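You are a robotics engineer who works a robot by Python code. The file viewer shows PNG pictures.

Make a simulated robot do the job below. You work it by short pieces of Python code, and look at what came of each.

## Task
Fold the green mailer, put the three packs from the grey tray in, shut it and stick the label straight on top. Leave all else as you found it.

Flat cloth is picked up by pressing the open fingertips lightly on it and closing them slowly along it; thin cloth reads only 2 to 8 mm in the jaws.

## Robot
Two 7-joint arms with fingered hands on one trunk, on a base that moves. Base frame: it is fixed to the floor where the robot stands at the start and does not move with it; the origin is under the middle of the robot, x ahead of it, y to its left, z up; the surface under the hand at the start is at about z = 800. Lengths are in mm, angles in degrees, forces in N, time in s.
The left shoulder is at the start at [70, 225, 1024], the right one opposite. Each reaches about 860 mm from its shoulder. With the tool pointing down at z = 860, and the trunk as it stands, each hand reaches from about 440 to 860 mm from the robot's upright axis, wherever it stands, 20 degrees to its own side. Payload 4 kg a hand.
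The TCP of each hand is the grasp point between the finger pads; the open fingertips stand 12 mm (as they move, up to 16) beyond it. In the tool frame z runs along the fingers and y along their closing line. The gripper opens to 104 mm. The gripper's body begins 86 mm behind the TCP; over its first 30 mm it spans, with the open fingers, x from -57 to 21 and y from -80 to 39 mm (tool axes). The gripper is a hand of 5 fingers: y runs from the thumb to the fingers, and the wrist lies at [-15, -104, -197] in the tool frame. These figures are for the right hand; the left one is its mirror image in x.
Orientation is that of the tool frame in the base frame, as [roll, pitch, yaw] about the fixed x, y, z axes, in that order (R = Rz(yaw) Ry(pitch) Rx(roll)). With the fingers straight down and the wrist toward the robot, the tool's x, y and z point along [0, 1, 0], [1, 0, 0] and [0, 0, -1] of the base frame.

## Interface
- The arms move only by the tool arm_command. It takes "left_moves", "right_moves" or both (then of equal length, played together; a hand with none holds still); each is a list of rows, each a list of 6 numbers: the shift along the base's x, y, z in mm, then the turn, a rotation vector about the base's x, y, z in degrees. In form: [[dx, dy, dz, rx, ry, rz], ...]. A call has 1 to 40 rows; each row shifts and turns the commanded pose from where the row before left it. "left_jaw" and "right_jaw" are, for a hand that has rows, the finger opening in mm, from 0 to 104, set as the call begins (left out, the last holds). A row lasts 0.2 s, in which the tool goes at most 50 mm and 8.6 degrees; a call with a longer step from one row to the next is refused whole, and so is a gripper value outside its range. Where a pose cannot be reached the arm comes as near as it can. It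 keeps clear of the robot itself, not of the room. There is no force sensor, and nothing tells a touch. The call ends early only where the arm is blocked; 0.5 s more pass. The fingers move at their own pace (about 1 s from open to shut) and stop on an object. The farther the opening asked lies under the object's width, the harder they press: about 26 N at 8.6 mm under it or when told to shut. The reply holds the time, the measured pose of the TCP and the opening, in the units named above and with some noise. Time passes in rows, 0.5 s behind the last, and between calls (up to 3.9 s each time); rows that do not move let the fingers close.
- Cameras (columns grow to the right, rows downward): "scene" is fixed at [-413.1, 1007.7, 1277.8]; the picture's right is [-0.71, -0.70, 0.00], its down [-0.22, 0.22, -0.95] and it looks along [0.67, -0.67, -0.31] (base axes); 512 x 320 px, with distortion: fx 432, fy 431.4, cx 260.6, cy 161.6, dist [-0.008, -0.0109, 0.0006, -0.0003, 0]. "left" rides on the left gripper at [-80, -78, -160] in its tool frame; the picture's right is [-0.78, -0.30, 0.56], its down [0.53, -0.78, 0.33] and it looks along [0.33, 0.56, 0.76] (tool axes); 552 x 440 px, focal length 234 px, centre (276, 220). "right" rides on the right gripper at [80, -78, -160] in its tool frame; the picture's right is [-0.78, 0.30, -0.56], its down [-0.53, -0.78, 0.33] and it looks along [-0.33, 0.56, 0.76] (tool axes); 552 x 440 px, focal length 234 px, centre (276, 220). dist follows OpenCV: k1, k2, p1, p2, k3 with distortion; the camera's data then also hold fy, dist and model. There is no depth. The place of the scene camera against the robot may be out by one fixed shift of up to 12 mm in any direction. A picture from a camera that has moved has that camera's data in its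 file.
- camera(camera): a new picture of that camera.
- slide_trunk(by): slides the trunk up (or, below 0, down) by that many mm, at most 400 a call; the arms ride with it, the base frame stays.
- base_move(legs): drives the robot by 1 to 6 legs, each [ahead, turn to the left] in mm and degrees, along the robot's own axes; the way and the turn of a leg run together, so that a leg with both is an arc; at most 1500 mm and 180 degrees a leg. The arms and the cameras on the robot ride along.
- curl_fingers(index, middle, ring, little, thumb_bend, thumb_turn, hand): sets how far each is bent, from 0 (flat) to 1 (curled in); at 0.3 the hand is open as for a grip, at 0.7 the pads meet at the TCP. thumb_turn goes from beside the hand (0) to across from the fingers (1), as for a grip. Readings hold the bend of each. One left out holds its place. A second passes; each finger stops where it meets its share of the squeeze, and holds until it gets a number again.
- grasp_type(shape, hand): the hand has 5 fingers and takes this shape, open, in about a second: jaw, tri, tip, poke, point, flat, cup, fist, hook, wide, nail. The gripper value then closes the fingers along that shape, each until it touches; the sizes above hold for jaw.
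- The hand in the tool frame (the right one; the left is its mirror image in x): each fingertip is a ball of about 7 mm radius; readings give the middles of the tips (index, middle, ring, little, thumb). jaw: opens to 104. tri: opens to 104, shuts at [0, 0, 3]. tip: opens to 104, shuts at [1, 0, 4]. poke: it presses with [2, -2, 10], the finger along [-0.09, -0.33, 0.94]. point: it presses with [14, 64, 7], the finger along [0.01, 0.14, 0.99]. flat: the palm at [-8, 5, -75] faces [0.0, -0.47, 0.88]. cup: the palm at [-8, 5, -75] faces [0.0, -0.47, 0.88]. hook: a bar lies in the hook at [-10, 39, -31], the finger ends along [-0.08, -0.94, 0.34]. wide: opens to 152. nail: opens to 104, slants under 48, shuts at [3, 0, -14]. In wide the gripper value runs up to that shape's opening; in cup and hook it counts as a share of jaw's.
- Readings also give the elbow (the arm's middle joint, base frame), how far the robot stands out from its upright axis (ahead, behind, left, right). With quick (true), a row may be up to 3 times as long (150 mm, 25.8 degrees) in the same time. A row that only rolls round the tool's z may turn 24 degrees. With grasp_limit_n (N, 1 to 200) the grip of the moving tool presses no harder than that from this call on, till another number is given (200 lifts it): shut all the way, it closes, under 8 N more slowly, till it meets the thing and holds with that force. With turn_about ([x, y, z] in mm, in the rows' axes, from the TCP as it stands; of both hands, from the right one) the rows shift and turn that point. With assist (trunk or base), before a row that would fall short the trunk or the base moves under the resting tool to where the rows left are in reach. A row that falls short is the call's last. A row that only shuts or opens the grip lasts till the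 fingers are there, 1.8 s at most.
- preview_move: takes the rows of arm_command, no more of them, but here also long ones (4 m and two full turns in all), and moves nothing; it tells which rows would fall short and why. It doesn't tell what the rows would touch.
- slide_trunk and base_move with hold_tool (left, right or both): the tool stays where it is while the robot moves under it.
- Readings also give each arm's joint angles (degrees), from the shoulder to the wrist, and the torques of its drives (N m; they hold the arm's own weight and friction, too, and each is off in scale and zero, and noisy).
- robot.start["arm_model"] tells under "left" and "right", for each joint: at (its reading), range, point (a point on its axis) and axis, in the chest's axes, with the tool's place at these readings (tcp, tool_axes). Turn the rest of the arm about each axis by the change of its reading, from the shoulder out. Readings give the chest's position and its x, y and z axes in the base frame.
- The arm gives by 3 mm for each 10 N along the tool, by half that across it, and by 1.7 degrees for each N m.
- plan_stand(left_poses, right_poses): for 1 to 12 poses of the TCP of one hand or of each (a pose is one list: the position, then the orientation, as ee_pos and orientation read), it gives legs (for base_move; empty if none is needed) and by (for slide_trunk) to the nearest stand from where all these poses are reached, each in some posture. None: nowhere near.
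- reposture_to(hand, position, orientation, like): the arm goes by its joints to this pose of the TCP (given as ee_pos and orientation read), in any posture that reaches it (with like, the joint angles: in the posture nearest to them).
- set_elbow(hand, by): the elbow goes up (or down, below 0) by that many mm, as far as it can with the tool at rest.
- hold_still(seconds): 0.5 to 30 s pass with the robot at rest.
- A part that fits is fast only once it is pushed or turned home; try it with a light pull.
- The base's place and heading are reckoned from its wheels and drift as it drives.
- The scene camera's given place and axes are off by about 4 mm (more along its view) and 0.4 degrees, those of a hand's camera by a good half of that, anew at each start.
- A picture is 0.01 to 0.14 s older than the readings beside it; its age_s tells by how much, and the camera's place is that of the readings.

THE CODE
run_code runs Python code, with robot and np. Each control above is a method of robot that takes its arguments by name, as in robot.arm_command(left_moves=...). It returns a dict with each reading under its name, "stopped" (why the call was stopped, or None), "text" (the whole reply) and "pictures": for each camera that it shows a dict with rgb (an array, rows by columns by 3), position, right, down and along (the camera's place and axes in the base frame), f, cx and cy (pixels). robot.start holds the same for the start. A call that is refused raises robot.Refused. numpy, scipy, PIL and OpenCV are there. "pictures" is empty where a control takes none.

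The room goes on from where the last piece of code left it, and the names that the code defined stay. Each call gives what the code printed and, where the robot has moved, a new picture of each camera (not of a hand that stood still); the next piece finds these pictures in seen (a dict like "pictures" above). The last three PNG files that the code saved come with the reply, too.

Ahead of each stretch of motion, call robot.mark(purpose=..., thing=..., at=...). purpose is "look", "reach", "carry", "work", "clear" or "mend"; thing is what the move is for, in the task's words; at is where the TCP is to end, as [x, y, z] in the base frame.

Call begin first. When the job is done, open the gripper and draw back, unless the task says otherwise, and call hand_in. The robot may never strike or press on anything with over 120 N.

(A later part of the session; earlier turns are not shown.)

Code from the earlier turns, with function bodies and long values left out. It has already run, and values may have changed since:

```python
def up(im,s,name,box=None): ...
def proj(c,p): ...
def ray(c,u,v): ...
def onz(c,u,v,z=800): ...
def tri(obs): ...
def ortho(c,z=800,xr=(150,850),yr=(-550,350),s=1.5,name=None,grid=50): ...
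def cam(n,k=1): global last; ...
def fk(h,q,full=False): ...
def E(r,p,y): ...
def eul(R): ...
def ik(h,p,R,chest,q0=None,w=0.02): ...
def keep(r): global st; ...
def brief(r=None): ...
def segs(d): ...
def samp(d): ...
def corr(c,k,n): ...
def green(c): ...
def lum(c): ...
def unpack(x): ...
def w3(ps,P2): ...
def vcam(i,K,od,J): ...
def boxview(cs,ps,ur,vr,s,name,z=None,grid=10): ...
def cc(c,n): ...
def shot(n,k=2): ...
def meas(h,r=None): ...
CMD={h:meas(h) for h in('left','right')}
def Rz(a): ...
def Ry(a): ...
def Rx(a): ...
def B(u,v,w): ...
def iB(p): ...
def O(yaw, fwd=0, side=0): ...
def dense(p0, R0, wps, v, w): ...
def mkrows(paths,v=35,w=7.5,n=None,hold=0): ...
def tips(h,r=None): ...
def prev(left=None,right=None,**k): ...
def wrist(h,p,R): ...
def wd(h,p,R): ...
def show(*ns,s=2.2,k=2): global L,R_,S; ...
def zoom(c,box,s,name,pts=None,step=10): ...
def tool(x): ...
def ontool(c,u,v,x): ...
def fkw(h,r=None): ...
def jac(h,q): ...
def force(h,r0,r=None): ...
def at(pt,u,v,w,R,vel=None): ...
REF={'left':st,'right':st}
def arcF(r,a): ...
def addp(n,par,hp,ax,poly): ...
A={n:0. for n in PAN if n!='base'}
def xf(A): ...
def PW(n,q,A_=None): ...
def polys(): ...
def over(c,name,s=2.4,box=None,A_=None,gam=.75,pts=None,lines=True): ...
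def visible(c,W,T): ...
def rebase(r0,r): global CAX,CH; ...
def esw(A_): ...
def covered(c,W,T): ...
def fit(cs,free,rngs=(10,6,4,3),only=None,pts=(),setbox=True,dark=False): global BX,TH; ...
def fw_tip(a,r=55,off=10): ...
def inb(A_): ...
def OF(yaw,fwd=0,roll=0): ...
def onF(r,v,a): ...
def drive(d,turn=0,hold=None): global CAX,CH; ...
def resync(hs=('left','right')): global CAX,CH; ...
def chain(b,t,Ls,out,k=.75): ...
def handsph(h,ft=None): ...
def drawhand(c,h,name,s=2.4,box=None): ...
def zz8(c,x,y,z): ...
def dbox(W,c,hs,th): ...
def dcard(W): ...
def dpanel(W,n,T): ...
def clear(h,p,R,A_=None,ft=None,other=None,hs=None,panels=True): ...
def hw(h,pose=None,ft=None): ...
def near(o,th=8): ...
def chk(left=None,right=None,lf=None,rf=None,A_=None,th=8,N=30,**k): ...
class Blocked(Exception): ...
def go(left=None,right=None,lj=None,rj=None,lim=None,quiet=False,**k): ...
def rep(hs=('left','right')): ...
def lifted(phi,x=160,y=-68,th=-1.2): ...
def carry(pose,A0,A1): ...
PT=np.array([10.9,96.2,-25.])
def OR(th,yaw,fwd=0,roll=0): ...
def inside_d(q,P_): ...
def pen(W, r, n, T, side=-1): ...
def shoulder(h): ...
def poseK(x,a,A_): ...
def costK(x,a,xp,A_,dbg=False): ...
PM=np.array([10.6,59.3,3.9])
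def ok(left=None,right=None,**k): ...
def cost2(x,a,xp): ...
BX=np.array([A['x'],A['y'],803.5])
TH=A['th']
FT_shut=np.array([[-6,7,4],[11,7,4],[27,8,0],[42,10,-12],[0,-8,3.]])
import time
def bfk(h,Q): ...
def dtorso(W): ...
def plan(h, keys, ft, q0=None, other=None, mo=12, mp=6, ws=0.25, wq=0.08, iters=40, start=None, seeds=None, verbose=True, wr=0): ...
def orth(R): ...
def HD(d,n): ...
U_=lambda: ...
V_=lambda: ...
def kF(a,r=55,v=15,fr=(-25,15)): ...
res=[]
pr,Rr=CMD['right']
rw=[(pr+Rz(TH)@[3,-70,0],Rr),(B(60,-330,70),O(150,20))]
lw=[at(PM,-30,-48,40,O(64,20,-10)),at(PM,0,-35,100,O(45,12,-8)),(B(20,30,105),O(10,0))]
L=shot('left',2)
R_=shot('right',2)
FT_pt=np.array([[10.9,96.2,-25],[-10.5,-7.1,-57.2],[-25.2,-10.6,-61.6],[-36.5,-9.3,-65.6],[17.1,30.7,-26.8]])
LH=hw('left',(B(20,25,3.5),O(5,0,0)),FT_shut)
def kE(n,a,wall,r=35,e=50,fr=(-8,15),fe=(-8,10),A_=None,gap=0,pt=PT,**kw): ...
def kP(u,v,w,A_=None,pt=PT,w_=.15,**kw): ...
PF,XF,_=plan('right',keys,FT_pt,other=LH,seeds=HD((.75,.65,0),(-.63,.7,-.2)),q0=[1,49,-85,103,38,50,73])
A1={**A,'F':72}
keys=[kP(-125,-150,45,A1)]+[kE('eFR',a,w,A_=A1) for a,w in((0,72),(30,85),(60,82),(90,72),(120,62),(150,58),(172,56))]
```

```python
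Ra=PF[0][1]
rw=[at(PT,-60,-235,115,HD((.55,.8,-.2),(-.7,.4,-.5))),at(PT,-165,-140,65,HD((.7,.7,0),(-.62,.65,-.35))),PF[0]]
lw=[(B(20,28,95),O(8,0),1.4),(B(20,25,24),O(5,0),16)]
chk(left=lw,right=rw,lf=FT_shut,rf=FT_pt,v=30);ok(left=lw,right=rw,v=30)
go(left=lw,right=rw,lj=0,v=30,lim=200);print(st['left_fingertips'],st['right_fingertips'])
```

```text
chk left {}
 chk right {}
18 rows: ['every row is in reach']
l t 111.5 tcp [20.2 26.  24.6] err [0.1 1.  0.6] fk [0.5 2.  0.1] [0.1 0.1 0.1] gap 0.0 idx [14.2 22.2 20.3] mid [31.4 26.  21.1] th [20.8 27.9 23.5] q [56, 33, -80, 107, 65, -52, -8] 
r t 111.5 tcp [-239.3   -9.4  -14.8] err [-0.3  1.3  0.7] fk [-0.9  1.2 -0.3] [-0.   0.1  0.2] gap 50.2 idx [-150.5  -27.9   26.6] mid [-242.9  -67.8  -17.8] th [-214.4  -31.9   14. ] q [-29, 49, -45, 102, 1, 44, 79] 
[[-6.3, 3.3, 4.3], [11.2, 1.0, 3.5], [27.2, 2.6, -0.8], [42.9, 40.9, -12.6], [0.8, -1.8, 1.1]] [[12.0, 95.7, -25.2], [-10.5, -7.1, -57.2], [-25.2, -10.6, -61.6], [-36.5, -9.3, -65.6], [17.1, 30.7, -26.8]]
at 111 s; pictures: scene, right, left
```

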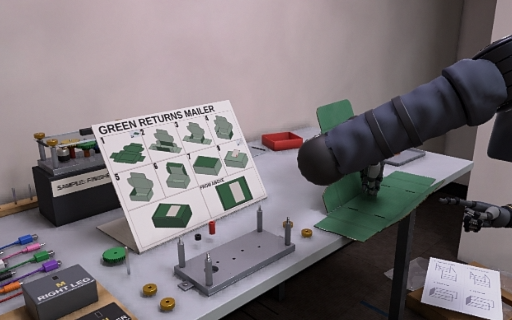

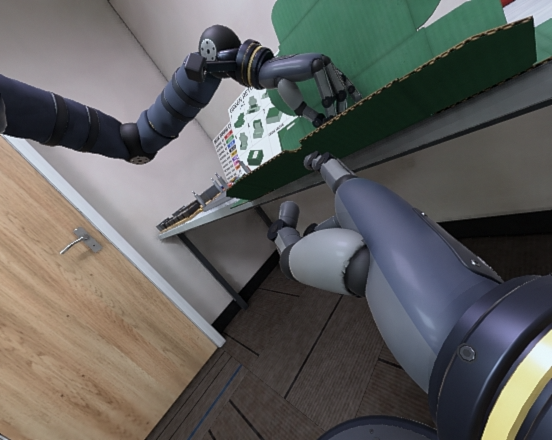

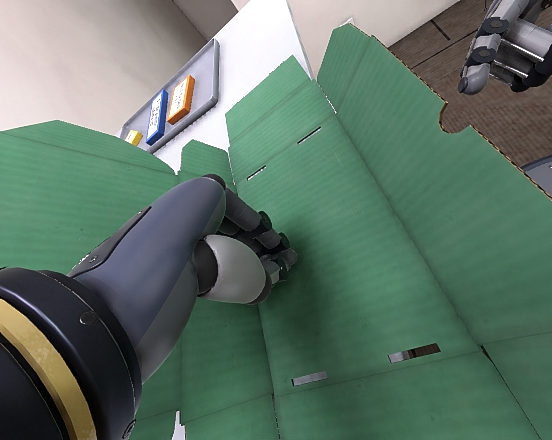

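```python
REF['left']=st;REF['right']=st
robot.mark(purpose='work',thing='front wall of the green mailer (fold)',at=PF[-1][0].round().tolist())
lw=[(B(20,25,1.5),O(5,0))]
ok(left=lw,v=10);go(left=lw,v=10)
rw=PF[1:]
ok(right=rw,v=13);go(right=rw,v=13)
L=shot('left',2);R_=shot('right',2);A['F']=136
fit([L,R_],'x y th F K',dark=True,setbox=False)
over(L,'l.png',s=2);over(R_,'r.png',s=2)
```

```text
3 rows: ['every row is in reach']
l t 112.5 tcp [22.  25.3 10.1] err [2.  0.5 8.6] fk [3.  0.5 7.2] [-0.5 -0.1  0. ] gap 0.0 idx [16.3 22.6  7.3] mid [33.6 24.7  7. ] th [24.4 26.9  8.5] q [54, 32, -81, 105, 64, -50, -10] ('F', array([ -0.2,  -3.7, -16.2]))
11 rows: ['every row is in reach']
r t 115.3 tcp [-126.7   38.3    3.6] err [-2.   2.3  3.1] fk [-0.3  3.   1. ] [ 0.2 -0.6  0.1] gap 46.3 idx [-43.2  24.1  39.4] mid [-131.5  -20.    -0.2] th [-103.    15.    32.7] q [-12, 40, -49, 102, -1, 31, 88] ('F', array([ 7.5,  5.2, -2.4]))
fit {'x': (133.3, 0.1), 'y': (-42.0, 0.3), 'th': (6.3, 0.1), 'F': (135.9, 0.5), 'K': (68.8, 0.1)} [171, 100] med 0.54
at 115 s; pictures: scene, right, left, l.png, r.png
```

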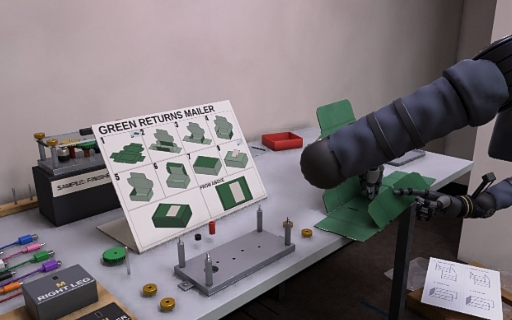

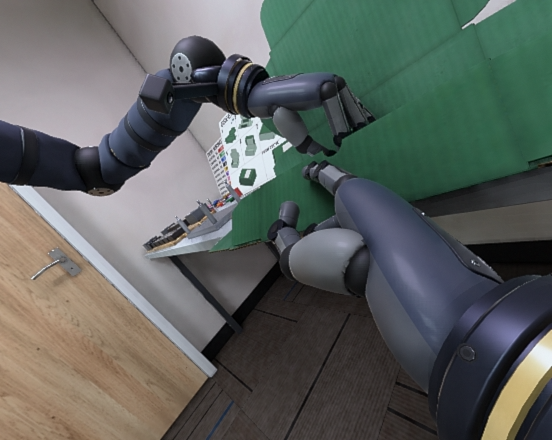

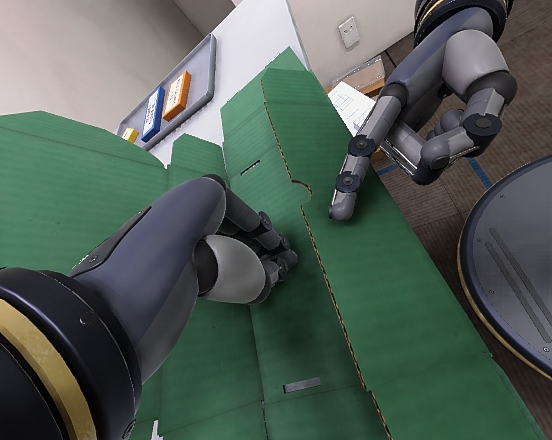

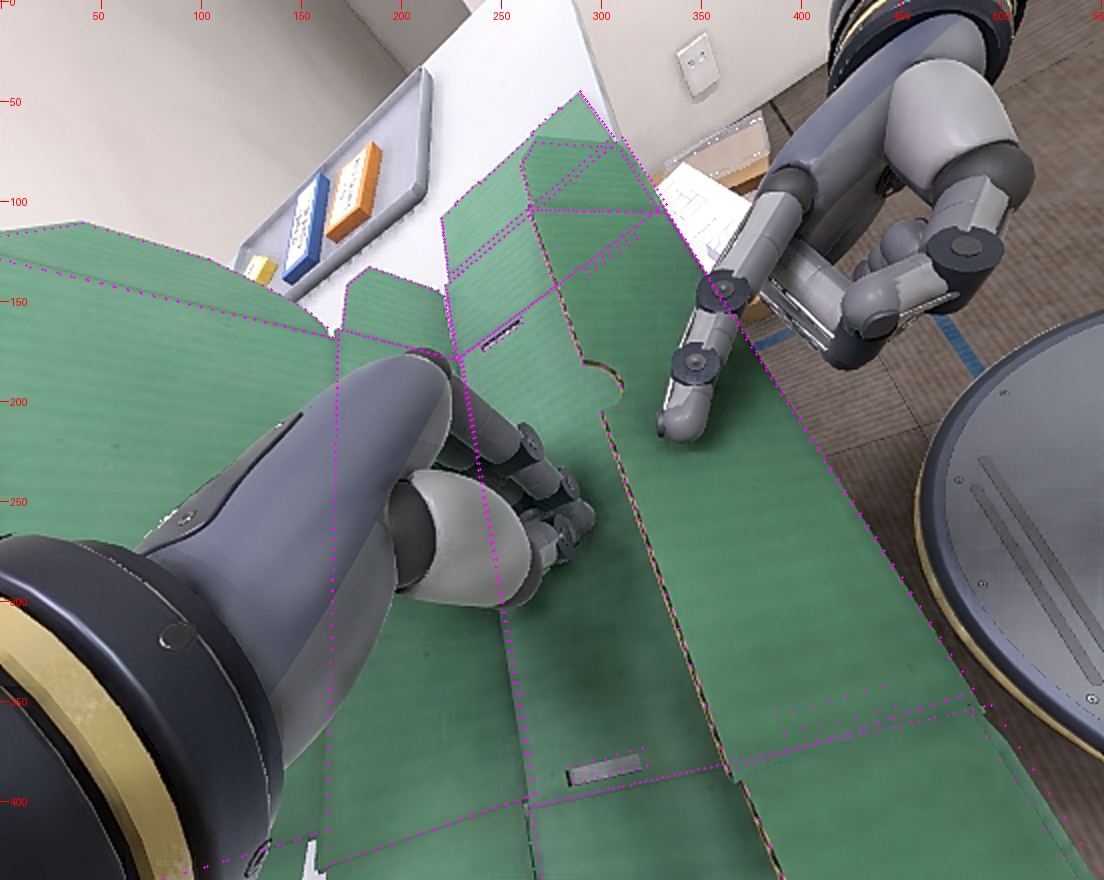

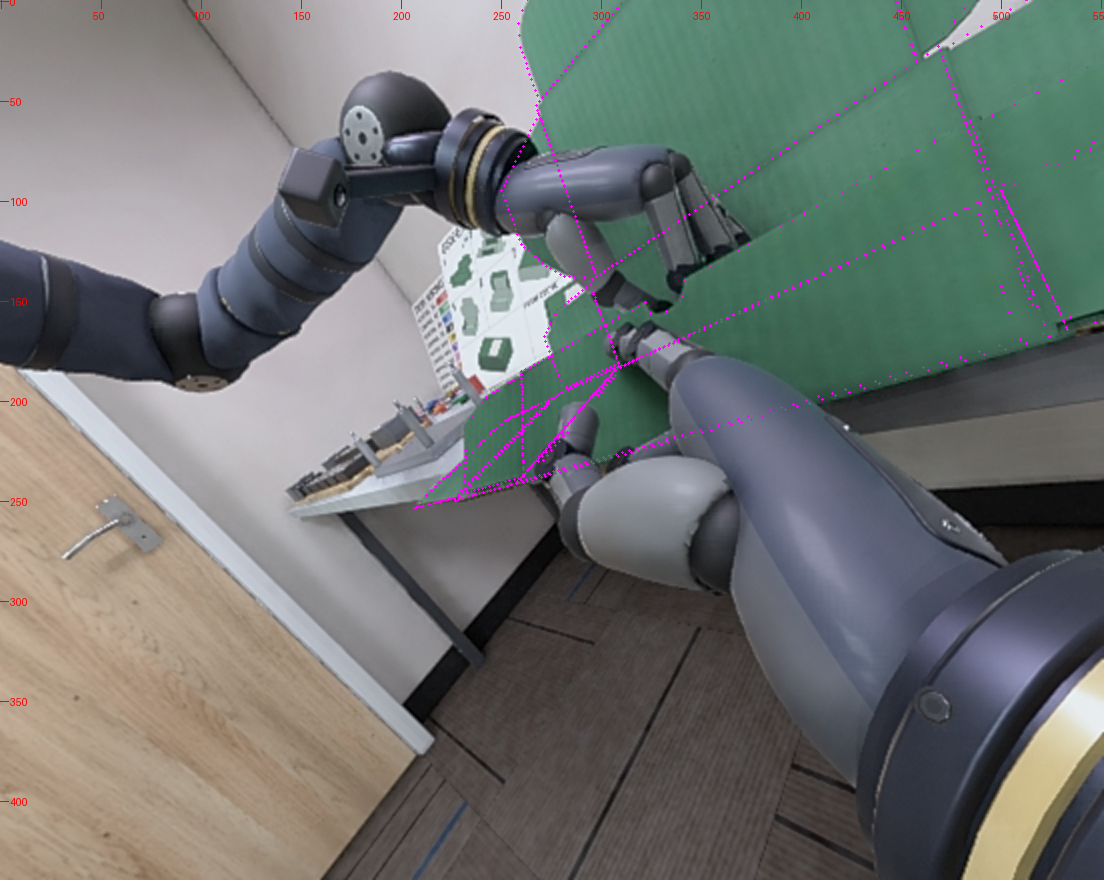

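```python
print(st['right_fingertips'],st['right_bend'])
p,R=CMD['right'];go(right=[(p+Rz(TH)@[2,0,-4],R)],v=4);keep(robot.hold_still(seconds=7));rep(['right'])
L=shot('left',2);R_=shot('right',2)
fit([L,R_],'x y th F K',dark=True,setbox=False)
A1={**A,'F':72,'x':BX[0]-1,'y':BX[1]};LH=hw('left',meas('left'))
keys=[kP(-125,-150,45,A1)]+[kE('eFR',a,w,A_=A1,r=40) for a,w in((0,72),(30,85),(60,82),(90,72),(120,62),(150,58),(172,56))]
for d,n in[((.6,.4,-.7),(-.5,.8,0)),((.55,.55,-.62),(-.5,.1,-.6))]:
    t=time.time();res.append(plan('right',keys,FT_pt,other=LH,seeds=HD(d,n),q0=st['right_joint angles'],iters=25));print(time.time()-t)
```

```text
[[7.0, 90.0, -17.6], [-10.5, -7.1, -57.2], [-25.2, -10.6, -61.6], [-36.5, -9.3, -65.6], [17.1, 30.7, -26.8]] [0.06, 1.0, 1.0, 0.99, 0.99, 0.87]
r t 116.3 tcp [-123.8   36.2   -1.6] err [-0.9  0.4  1.9] fk [-1.1  1.5  0.7] [-0.  -0.6  0.1] gap 55.9 idx [-31.6   8.8  45.6] mid [-128.5  -22.    -5.1] th [-100.    13.1   27.6] q [-11, 40, -49, 101, -1, 32, 88] ('F', array([ 6.5,  5.3, -4.7]))
r t 123.4 tcp [-121.5   33.8    0.3] err [ 1.7 -1.8  3.8] fk [ 2.4 -1.3  2. ] [ 0.4 -1.2 -1.2] gap 52.4 idx [-34.2  10.3  45. ] mid [-127.4  -24.4   -3.6] th [-98.5   9.9  29.6] q [-12, 40, -48, 101, -1, 32, 87] ('F', array([ 3.2, 12.4, -6.7]))
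fit {'x': (133.2, 0.1), 'y': (-41.9, 0.3), 'th': (6.3, 0.1), 'F': (136.6, 0.5), 'K': (68.7, 0.1)} [171, 96] med 0.54
cost 188.6
0 pt [-116. -156.   26.] e 21.8 dir [ 0.6   0.41 -0.68] palm [-0.63  0.77 -0.09] q [31, 95, -97, 139, -31, -6, 164] {}
1 pt [ -90. -170.   26.] e 0.2 dir [ 0.6  0.4 -0.7] palm [-0.56  0.83 -0.01] q [20, 94, -82, 137, -8, -4, 152] {'eFR': (-0.1, 'idx3')}
2 pt [ -53. -167.   33.] e 0.1 dir [ 0.61  0.39 -0.7 ] palm [-0.53  0.85  0.  ] q [22, 90, -76, 136, 36, -9, 114] {'eFR': (-0.1, 'idx3')}
3 pt [ -29. -148.   37.] e 0.1 dir [ 0.61  0.39 -0.69] palm [-0.53  0.85  0.01] q [25, 85, -74, 136, 41, -14, 113] {'eFR': (-0.1, 'idx3')}
4 pt [ -37. -119.   44.] e 0.2 dir [ 0.59  0.41 -0.69] palm [-0.54  0.84  0.03] q [24, 82, -72, 139, 34, -19, 119] {'eFR': (0.0, 'idx3')}
5 pt [-37. -88.  54.] e 0.4 dir [ 0.61  0.43 -0.67] palm [-0.55  0.84  0.04] q [20, 77, -69, 141, 26, -24, 126] {'eFR': (-0.0, 'idx3')}
6 pt [-57. -63.  46.] e 0.5 dir [ 0.6   0.46 -0.66] palm [-0.56  0.82  0.06] q [9, 73, -62, 142, 21, -26, 125] {'eFR': (-0.0, 'idx3')}
7 pt [-74. -52.  36.] e 2.1 dir [ 0.59  0.45 -0.67] palm [-0.56  0.83  0.07] q [-2, 70, -54, 143, 20, -29, 122] {'eFR': (-1.2, 'idx1')}
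10.59974718093872
cost 43.5
0 pt [-124. -150.   43.] e 2.4 dir [ 0.55  0.57 -0.61] palm [-0.75  0.02 -0.66] q [-16, 101, -47, 134, -1, 1, 85] {}
1 pt [ -94. -159.   36.] e 0.0 dir [ 0.55  0.56 -0.62] palm [-0.75  0.02 -0.66] q [-36, 103, -24, 131, 1, 1, 88] {'eFR': (-0.0, 'idx3')}
2 pt [ -59. -158.   41.] e 0.0 dir [ 0.55  0.55 -0.62] palm [-0.75  0.01 -0.66] q [-49, 107, -8, 128, 4, 1, 91] {'eFR': (-0.0, 'idx3')}
3 pt [ -38. -144.   46.] e 0.0 dir [ 0.55  0.55 -0.62] palm [-0.74 -0.01 -0.67] q [-56, 110, 2, 128, 5, -1, 93] {'eFR': (-0.0, 'idx3')}
4 pt [ -35. -119.   63.] e 0.0 dir [ 0.55  0.56 -0.62] palm [-0.73 -0.04 -0.68] q [-56, 113, 5, 132, 6, -5, 94] {'eFR': (-0.0, 'idx3')}
5 pt [-52. -91.  72.] e 0.0 dir [ 0.5   0.6  -0.63] palm [-0.72 -0.12 -0.68] q [-57, 118, 6, 135, 0, -6, 100] {'eFR': (0.0, 'idx3')}
6 pt [-75. -79.  58.] e 0.3 dir [ 0.42  0.6  -0.68] palm [-0.71 -0.24 -0.66] q [-58, 137, -1, 137, -53, -16, 157] {'eFR': (0.1, 'idx3')}
7 pt [-90. -70.  53.] e 0.2 dir [ 0.36  0.62 -0.7 ] palm [-0.71 -0.29 -0.63] q [-59, 138, 0, 137, -54, -13, 156] {'eFR': (0.1, 'idx3')}
10.631053924560547
at 123 s; pictures: scene, right
```

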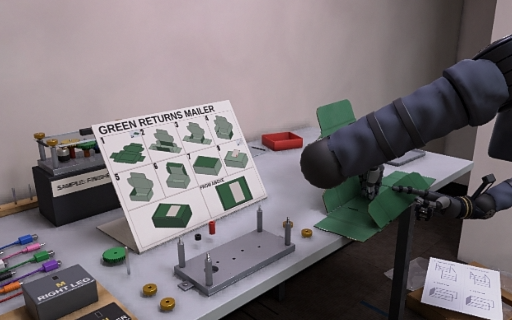

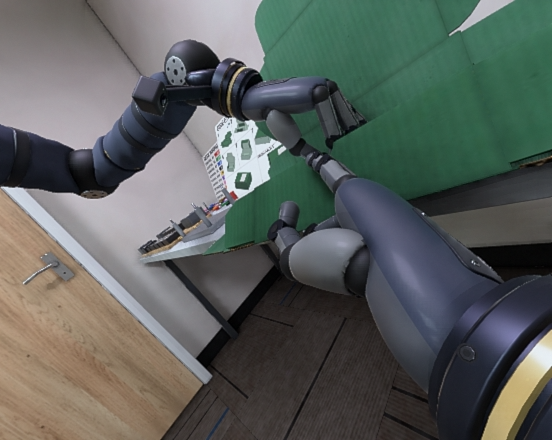

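```python
BX=np.array([134.5,-41.3,803.5]);A.update(x=134.5,y=-41.3,th=6.2);TH=6.2
A1={**A,'F':72};print(st['right_fingertips'])
keys=[kP(-122,-165,45,A1)]+[kE('eFR',a,w,A_=A1,r=35,fr=(-8,8)) for a,w in((0,72),(30,85),(60,82),(90,72),(120,62),(150,58),(172,56))]
PE,XE,_=plan('right',keys,FT_pt,other=LH,seeds=HD((.15,.9,-.4),(-.8,-.1,-.55)),q0=[0,55,-30,100,-40,50,100],iters=25)
A2={**A1,'eFR':82}
keys=[kP(122,-175,40,A2)]+[kE('eKR',a,w,A_=A2,r=35,fr=(-8,8)) for a,w in((0,69),(30,82),(60,80),(90,69),(120,60),(150,55),(172,53))]
PK,XK,_=plan('right',keys,FT_pt,other=LH,seeds=HD((.1,.9,-.4),(-.8,-.1,-.55)),q0=XE[-1],iters=25)
```

```text
[[12.2, 96.7, -26.0], [-10.5, -7.1, -57.2], [-25.2, -10.6, -61.6], [-36.5, -9.3, -65.6], [17.1, 30.7, -26.8]]
cost 3.8
0 pt [-121. -165.   45.] e 0.7 dir [ 0.14  0.9  -0.4 ] palm [-0.82 -0.12 -0.55] q [-3, 79, -37, 102, -45, 63, 123] {}
1 pt [ -91. -170.   27.] e 0.5 dir [ 0.16  0.9  -0.41] palm [-0.83 -0.1  -0.55] q [3, 73, -38, 96, -49, 66, 126] {'table': (7.1, 'lit1'), 'eFR': (-2.8, 'idx3')}
2 pt [ -57. -160.   39.] e 0.0 dir [ 0.16  0.9  -0.41] palm [-0.82 -0.11 -0.56] q [10, 68, -39, 94, -53, 70, 131] {'table': (8.3, 'lit1'), 'eFR': (0.0, 'idx3')}
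3 pt [ -39. -143.   39.] e 0.0 dir [ 0.15  0.9  -0.4 ] palm [-0.82 -0.11 -0.56] q [14, 64, -40, 93, -56, 70, 135] {'table': (8.7, 'lit1'), 'eFR': (0.0, 'idx3')}
4 pt [ -35. -119.   47.] e 0.0 dir [ 0.15  0.9  -0.4 ] palm [-0.82 -0.11 -0.56] q [15, 64, -41, 97, -57, 68, 139] {'eFR': (0.0, 'idx3')}
5 pt [-46. -94.  51.] e 0.0 dir [ 0.15  0.9  -0.4 ] palm [-0.82 -0.11 -0.56] q [14, 64, -42, 102, -59, 64, 142] {'eFR': (0.0, 'idx3')}
6 pt [-63. -75.  44.] e 0.0 dir [ 0.15  0.9  -0.41] palm [-0.82 -0.12 -0.56] q [11, 64, -43, 106, -61, 60, 144] {'eFR': (0.0, 'idx3')}
7 pt [-78. -68.  36.] e 0.0 dir [ 0.15  0.9  -0.41] palm [-0.82 -0.12 -0.55] q [9, 65, -44, 108, -62, 58, 143] {'eFR': (0.0, 'idx3')}
cost 2.2
0 pt [ 121. -175.   41.] e 1.4 dir [ 0.1   0.89 -0.45] palm [-0.9  -0.11 -0.41] q [44, 38, -41, 48, -72, 97, 141] {}
1 pt [  96. -166.   36.] e 0.2 dir [ 0.07  0.9  -0.43] palm [-0.9  -0.13 -0.41] q [40, 40, -40, 54, -71, 97, 142] {'table': (8.5, 'lit1'), 'eKR': (-1.1, 'idx2')}
2 pt [  60. -157.   37.] e 0.0 dir [ 0.04  0.91 -0.42] palm [-0.91 -0.14 -0.4 ] q [35, 45, -41, 64, -66, 94, 144] {'table': (8.5, 'lit1'), 'eKR': (0.0, 'idx3')}
3 pt [  40. -143.   43.] e 0.0 dir [ 0.03  0.91 -0.41] palm [-0.9  -0.15 -0.4 ] q [32, 48, -42, 71, -63, 91, 145] {'eKR': (0.0, 'idx3')}
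4 pt [  40. -119.   47.] e 0.0 dir [ 0.03  0.92 -0.4 ] palm [-0.9  -0.15 -0.41] q [32, 48, -43, 74, -63, 88, 148] {'eKR': (0.0, 'idx3')}
5 pt [ 50. -95.  51.] e 0.0 dir [ 0.04  0.92 -0.39] palm [-0.9  -0.14 -0.41] q [33, 46, -45, 76, -63, 86, 150] {'eKR': (-0.0, 'idx3')}
6 pt [ 65. -73.  46.] e 0.0 dir [ 0.06  0.92 -0.39] palm [-0.9  -0.12 -0.42] q [34, 43, -46, 75, -64, 83, 151] {'eKR': (-0.0, 'idx3')}
7 pt [ 82. -60.  40.] e 0.0 dir [ 0.08  0.91 -0.4 ] palm [-0.9  -0.11 -0.43] q [35, 40, -47, 72, -66, 82, 152] {'table': (8.5, 'lit1'), 'eKR': (0.0, 'idx3')}
at 123 s; pictures: none, as the robot has not moved
```

```python
keys=[kP(-125,-160,50,A1,mt=14)]+[kE('eFR',a,w,A_=A1,r=40,e=47,fr=(-6,8),fe=(-6,6),mt=14) for a,w in((0,72),(30,85),(60,82),(90,72),(120,62),(150,58),(172,56))]
PE,XE,_=plan('right',keys,FT_pt,other=LH,seeds=HD((.2,.88,-.42),(-.7,-.2,-.68)),q0=[0,55,-30,100,-40,50,100],iters=20)
R0=CMD['right'][1]
rw=[PF[5]+(16,),PF[4]+(18,),PF[3]+(20,),at(PT,-112,0,46,R0,22),at(PT,-135,-40,48,HD((.65,.75,0),(-.7,.55,-.4))),at(PT,-135,-120,52,HD((.35,.88,-.3),(-.75,.05,-.62))),PE[0]]
chk(right=rw[3:],rf=FT_pt,A_=A1) if False else None
c0=CMD['right'];CMD['right']=rw[3][:2];chk(right=rw[4:],rf=FT_pt,A_=A1);CMD['right']=c0
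ok(right=rw)
```

```text
cost 6.4
0 pt [-124. -160.   49.] e 1.4 dir [ 0.21  0.89 -0.42] palm [-0.72 -0.15 -0.68] q [-8, 83, -36, 107, -42, 53, 112] {}
1 pt [ -93. -163.   34.] e 0.7 dir [ 0.25  0.88 -0.41] palm [-0.72 -0.12 -0.69] q [-2, 77, -37, 102, -46, 55, 116] {'eFR': (-2.1, 'idx2')}
2 pt [ -59. -157.   43.] e 0.0 dir [ 0.21  0.88 -0.42] palm [-0.71 -0.16 -0.69] q [7, 71, -38, 99, -53, 62, 124] {'eFR': (-0.0, 'idx3')}
3 pt [ -42. -141.   44.] e 0.0 dir [ 0.2   0.88 -0.42] palm [-0.7  -0.17 -0.69] q [11, 68, -39, 98, -57, 63, 127] {'eFR': (0.0, 'idx3')}
4 pt [ -39. -119.   51.] e 0.0 dir [ 0.2   0.88 -0.42] palm [-0.7  -0.17 -0.69] q [12, 67, -40, 102, -59, 61, 132] {'eFR': (-0.0, 'idx3')}
5 pt [-50. -95.  55.] e 0.0 dir [ 0.2   0.88 -0.42] palm [-0.7  -0.17 -0.7 ] q [12, 67, -41, 107, -62, 57, 135] {'eFR': (-0.0, 'idx3')}
6 pt [-66. -74.  50.] e 0.0 dir [ 0.2   0.88 -0.42] palm [-0.7  -0.17 -0.7 ] q [10, 67, -43, 110, -64, 53, 137] {'eFR': (0.0, 'idx3')}
7 pt [-81. -65.  41.] e 0.0 dir [ 0.2   0.88 -0.42] palm [-0.7  -0.17 -0.69] q [7, 68, -43, 112, -65, 51, 137] {'eFR': (0.0, 'idx3')}
 chk right {}
13 rows: ['every row is in reach']
at 123 s; pictures: scene
```

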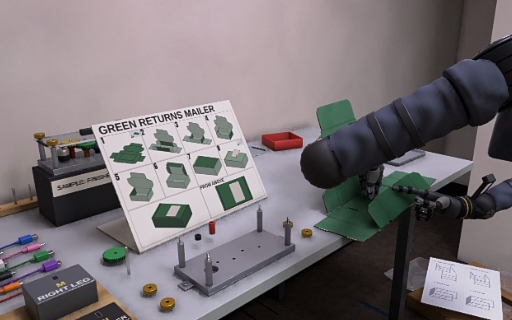

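```python
robot.mark(purpose='reach',thing='right front ear of the green mailer',at=PE[0][0].round().tolist())
REF.pop('right',None)
go(right=rw)
L=shot('left',2);R_=shot('right',2);A['F']=72
fit([L,R_],'x y th F K eFR',dark=True,setbox=False)
over(L,'l.png',s=2);over(R_,'r.png',s=2)
```

```text
r t 127.1 tcp [-187.4 -226.8   12.9] err [-1.5  1.9  0.3] fk [-1.1  1.3 -2.3] [-0.2 -0.   0. ] gap 50.8 idx [-125.8 -157.1   49.4] mid [-160.3 -261.9   51.2] th [-168.6 -206.8   47.6] q [1, 84, -46, 108, -40, 51, 111] 
fit {'x': (135.8, 0.2), 'y': (-40.7, 0.1), 'th': (6.0, 0.0), 'F': (61.6, 0.2), 'K': (69.8, 0.1), 'eFR': (-1.6, 0.4)} [155, 207] med 0.49
at 127 s; pictures: scene, right, l.png, r.png
```

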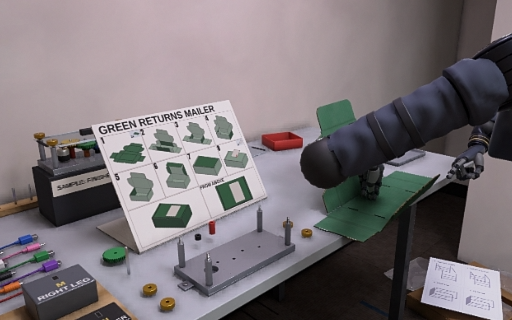

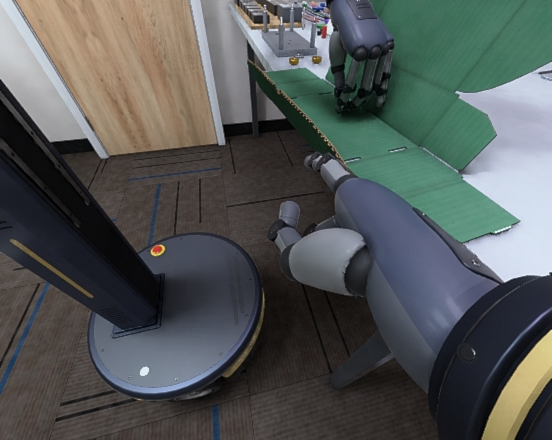

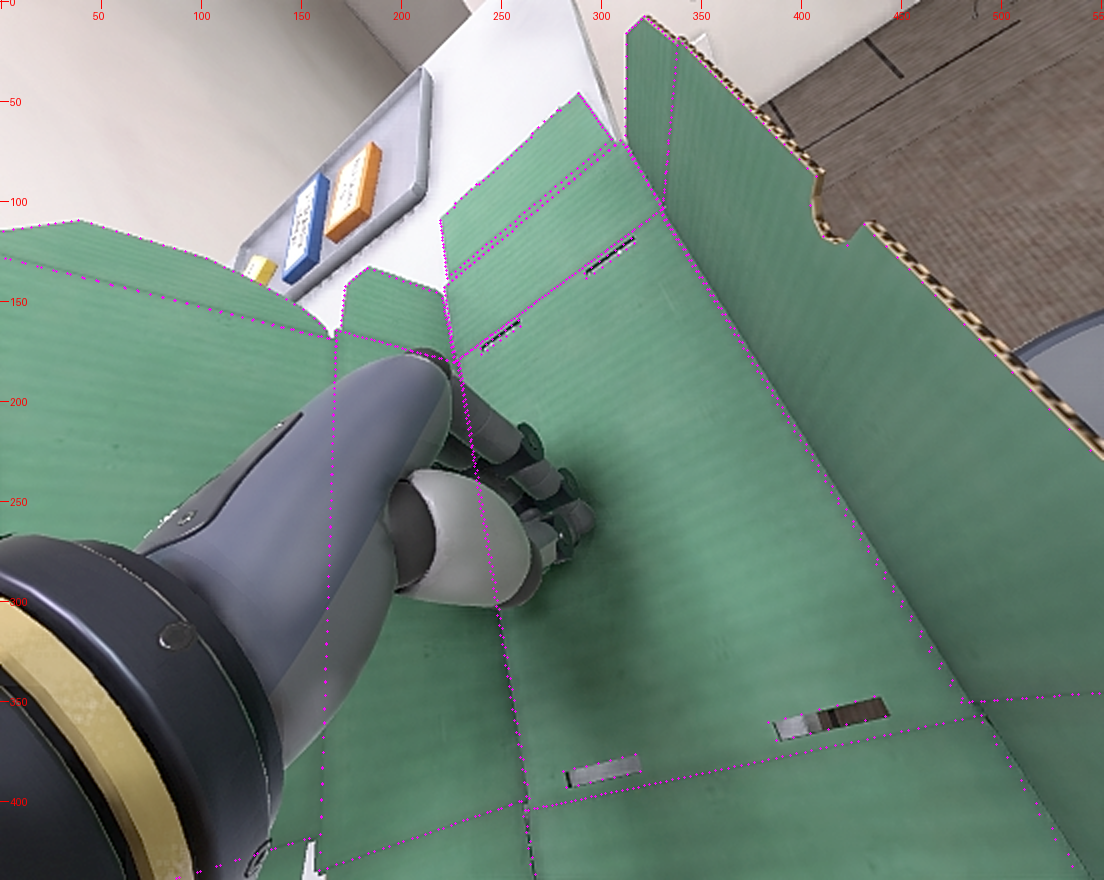

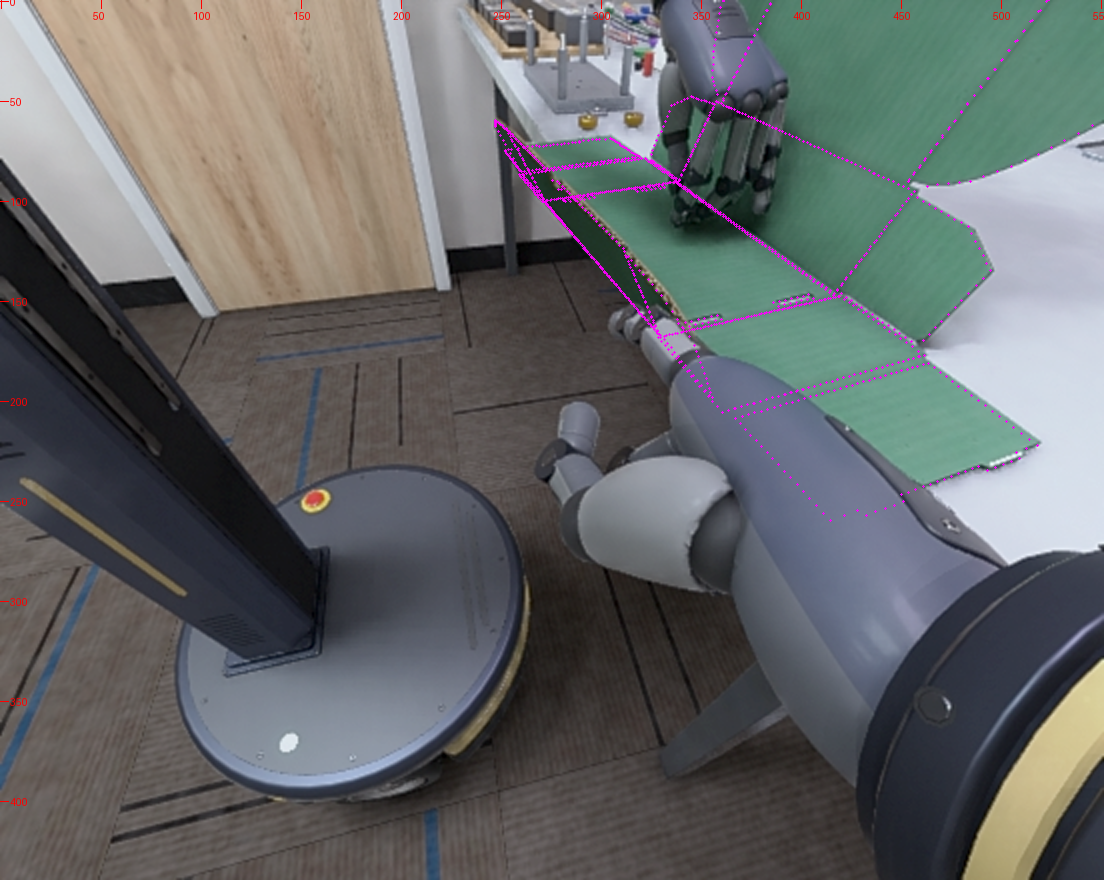

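```python
BX=np.array([135.8,-40.7,803.5]);TH=6.05;A['th']=TH
A1=dict(A)
keys=[kE('eFR',a,w,A_=A1,r=40,e=47,fr=(-6,6),fe=(-6,6),mt=14) for a,w in((0,62),(25,76),(55,74),(90,62),(120,52),(150,47),(176,45))]
PE,XE,_=plan('right',keys,FT_pt,other=LH,seeds=CMD['right'][1],iters=20)
ok(right=PE,v=16)
robot.mark(purpose='work',thing='right front ear of the green mailer (fold)',at=PE[-1][0].round().tolist())
go(right=PE,v=16)
L=shot('left',2);R_=shot('right',2);A.update(F=46,eFR=170)
fit([L,R_],'F eFR',dark=True,setbox=False)
over(L,'l.png',s=2);over(R_,'r.png',s=2)
```

```text
cost 19.2
0 pt [-100. -161.   29.] e 1.5 dir [ 0.2   0.88 -0.42] palm [-0.72 -0.16 -0.68] q [6, 78, -47, 102, -46, 55, 116] {'eFR': (-4.3, 'idx2')}
1 pt [ -71. -156.   43.] e 0.0 dir [ 0.2   0.89 -0.41] palm [-0.71 -0.16 -0.68] q [11, 74, -46, 100, -49, 59, 121] {'eFR': (-0.0, 'idx3')}
2 pt [ -51. -145.   47.] e 0.0 dir [ 0.2   0.89 -0.42] palm [-0.71 -0.15 -0.68] q [15, 72, -47, 99, -52, 60, 125] {'eFR': (-0.0, 'idx3')}
3 pt [ -49. -119.   56.] e 0.0 dir [ 0.2   0.89 -0.42] palm [-0.71 -0.15 -0.68] q [16, 71, -47, 104, -54, 57, 130] {'eFR': (0.0, 'idx3')}
4 pt [-60. -95.  58.] e 0.0 dir [ 0.2   0.89 -0.42] palm [-0.71 -0.15 -0.68] q [15, 71, -49, 109, -57, 53, 133] {'eFR': (0.0, 'idx3')}
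5 pt [-76. -75.  49.] e 0.0 dir [ 0.2   0.88 -0.42] palm [-0.72 -0.16 -0.68] q [14, 71, -50, 112, -60, 49, 135] {'eFR': (0.0, 'idx3')}
6 pt [-90. -67.  35.] e 0.4 dir [ 0.21  0.88 -0.42] palm [-0.71 -0.16 -0.68] q [12, 71, -51, 113, -61, 46, 134] {'eFR': (0.4, 'idx3')}
12 rows: ['every row is in reach']
r t 129.9 tcp [-151.7 -134.7    0.8] err [-0.2  1.6  1.9] fk [-1.7  3.  -1.2] [ 0.3 -0.2  0.2] gap 56.8 idx [-80.1 -65.6  41.9] mid [-124.8 -169.8   39.2] th [-133.2 -114.7   35.6] q [11, 70, -51, 113, -62, 46, 134] 
fit {'F': (40.1, 0.2), 'eFR': (144.9, 0.6)} [123, 111] med 0.51
at 131 s; pictures: scene, right, l.png, r.png
```

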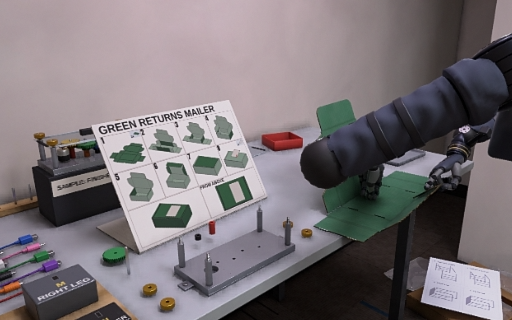

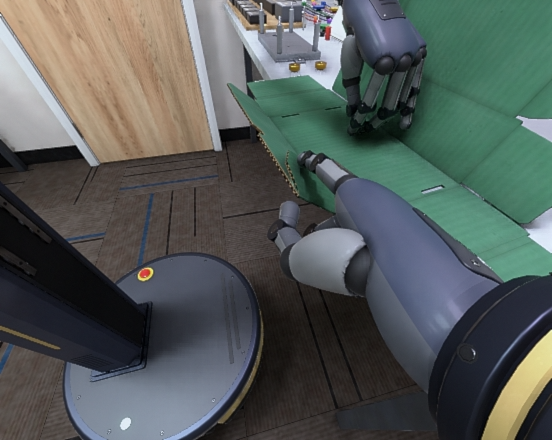

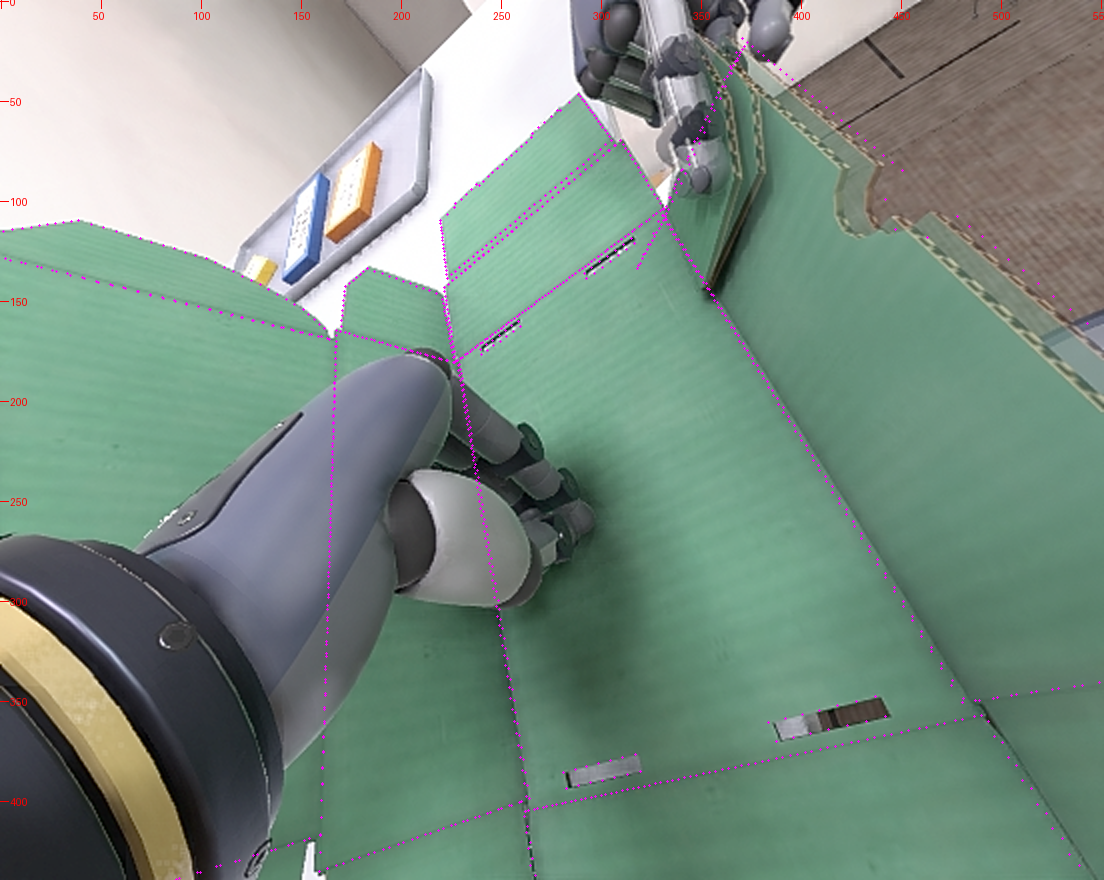

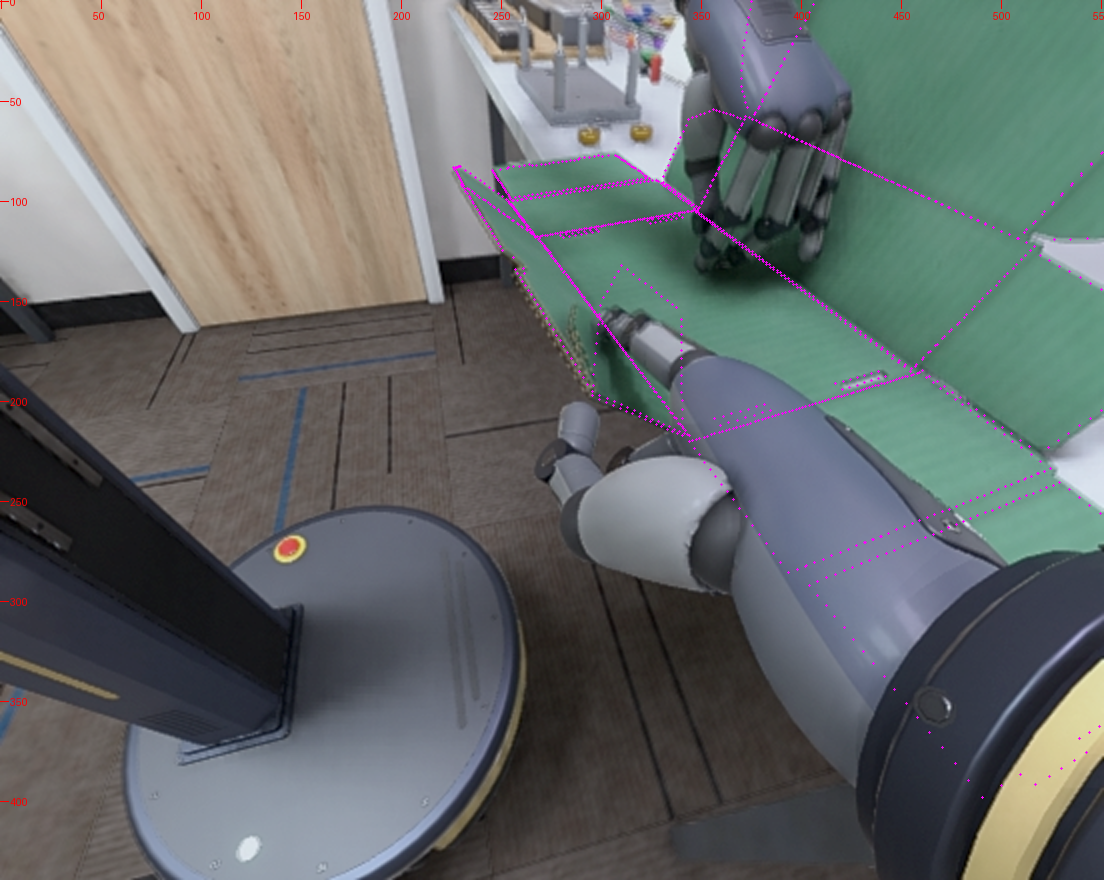

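```python
L=shot('left',2);R_=shot('right',2);A.update(F=46,eFR=168)
fit([L,R_],'F eFR',dark=True,setbox=False,rngs=(4,3))
over(L,'l.png',s=4,box=(260,0,500,200));over(R_,'r.png',s=4,box=(220,60,460,260))
r=robot.camera(camera='left');print({k:v for k,v in r.items() if k in('time_s','right_fingertips','right_bend','right_ee_pos')})
```

```text
fit {'F': (41.3, 0.2), 'eFR': (168.9, 5.0)} [139, 124] med 0.56
{}
at 132 s; pictures: l.png, r.png
```

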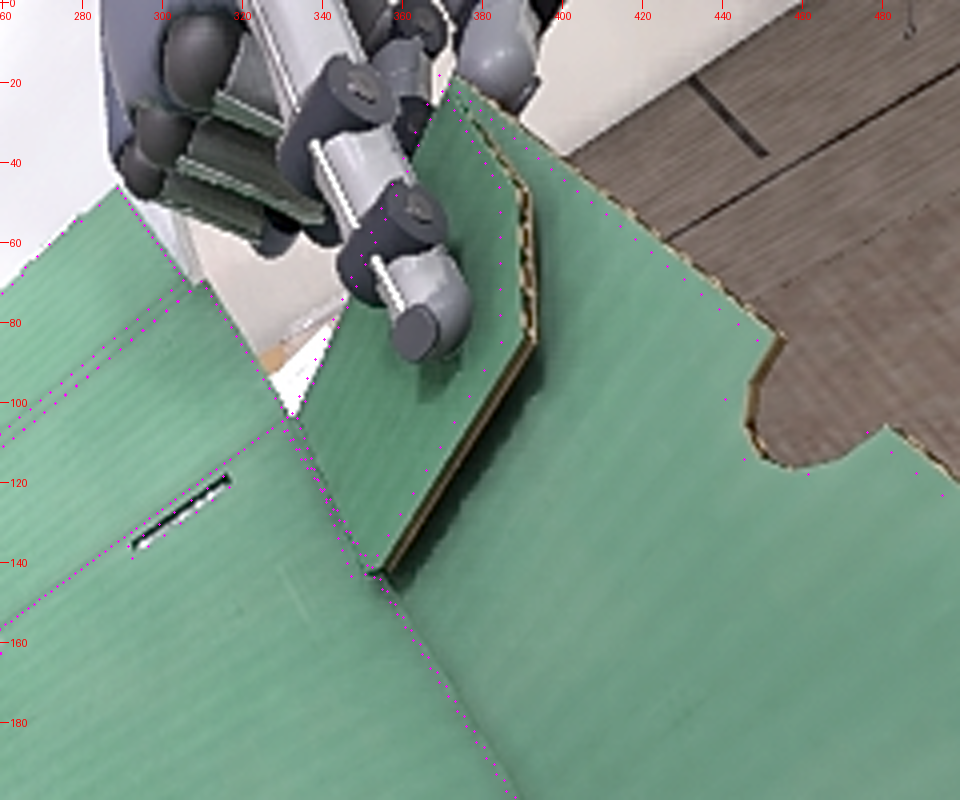

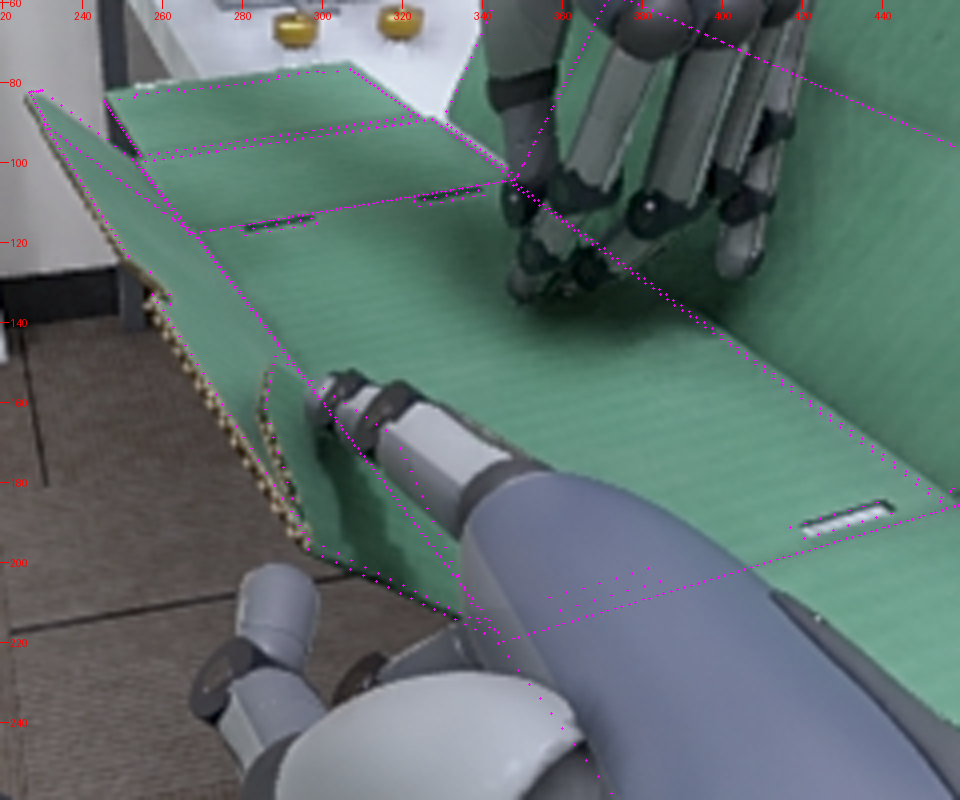

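```python
A.update(F=62,eFR=77);A2=dict(A)
keys=[kP(120,-170,42,A2,mt=13)]+[kE('eKR',a,w,A_=A2,r=38,e=47,fr=(-6,6),fe=(-6,6),mt=13) for a,w in((0,69),(25,82),(55,80),(90,69),(120,59),(150,53),(175,50))]
PK,XK,_=plan('right',keys,FT_pt,other=LH,seeds=HD((.08,.9,-.42),(-.78,-.2,-.58)),iters=20)
R0=CMD['right'][1]
rw=[PE[5]+(20,),PE[4]+(22,),PE[3]+(24,),at(PT,-35,-160,56,R0,30),at(PT,40,-200,52,PK[0][1]),at(PT,112,-200,46,PK[0][1]),PK[0]]
c0=CMD['right'];CMD['right']=rw[3][:2];chk(right=rw[4:],rf=FT_pt,A_=A2,th=12);CMD['right']=c0
ok(right=rw)
robot.mark(purpose='reach',thing='right rear ear of the green mailer',at=PK[0][0].round().tolist())
go(right=rw)
L=shot('left',2);R_=shot('right',2)
fit([L,R_],'F K eFR',dark=True,setbox=False)
over(L,'l.png',s=2);over(R_,'r.png',s=2)
```

```text
cost 5.9
0 pt [ 119. -170.   42.] e 0.7 dir [ 0.07  0.89 -0.45] palm [-0.78 -0.23 -0.57] q [51, 40, -56, 46, -63, 92, 126] {}
1 pt [  96. -161.   37.] e 0.6 dir [ 0.04  0.88 -0.48] palm [-0.8  -0.26 -0.55] q [48, 43, -57, 55, -63, 89, 130] {'eKR': (-2.3, 'idx2')}
2 pt [  64. -160.   39.] e 0.0 dir [ 0.06  0.89 -0.44] palm [-0.79 -0.23 -0.57] q [42, 50, -55, 66, -60, 85, 131] {'eKR': (-0.0, 'idx3')}
3 pt [  45. -145.   41.] e 0.0 dir [ 0.07  0.9  -0.43] palm [-0.78 -0.21 -0.58] q [38, 52, -54, 73, -59, 81, 133] {'eKR': (0.0, 'idx3')}
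4 pt [  42. -119.   51.] e 0.0 dir [ 0.08  0.9  -0.42] palm [-0.78 -0.21 -0.58] q [37, 53, -54, 79, -59, 78, 136] {'eKR': (0.0, 'idx3')}
5 pt [ 53. -95.  55.] e 0.0 dir [ 0.08  0.9  -0.42] palm [-0.78 -0.21 -0.59] q [38, 51, -55, 80, -60, 76, 139] {'eKR': (-0.0, 'idx3')}
6 pt [ 70. -74.  49.] e 0.0 dir [ 0.08  0.9  -0.42] palm [-0.78 -0.2  -0.59] q [40, 46, -56, 77, -62, 75, 140] {'eKR': (-0.0, 'idx3')}
7 pt [ 89. -58.  42.] e 0.1 dir [ 0.08  0.9  -0.42] palm [-0.78 -0.2  -0.59] q [42, 42, -57, 72, -63, 75, 140] {'eKR': (0.1, 'idx3')}
 chk right {'tray': (9.2, 'lit2', 0.83)}
11 rows: ['every row is in reach']
r t 134.3 tcp [  58.8 -242.6   18.4] err [-1.1  2.9  3.5] fk [-0.2  2.9  0.5] [-0.2 -0.1  0.1] gap 50.7 idx [ 117.8 -166.8   45.5] mid [  93.9 -274.2   53.1] th [  80.1 -220.2   49.9] q [49, 39, -52, 47, -66, 93, 127] 
fit {'F': (61.2, 0.1), 'K': (69.5, 0.1), 'eFR': (96.5, 0.7)} [129, 197] med 0.79
at 134 s; pictures: scene, right, l.png, r.png
```

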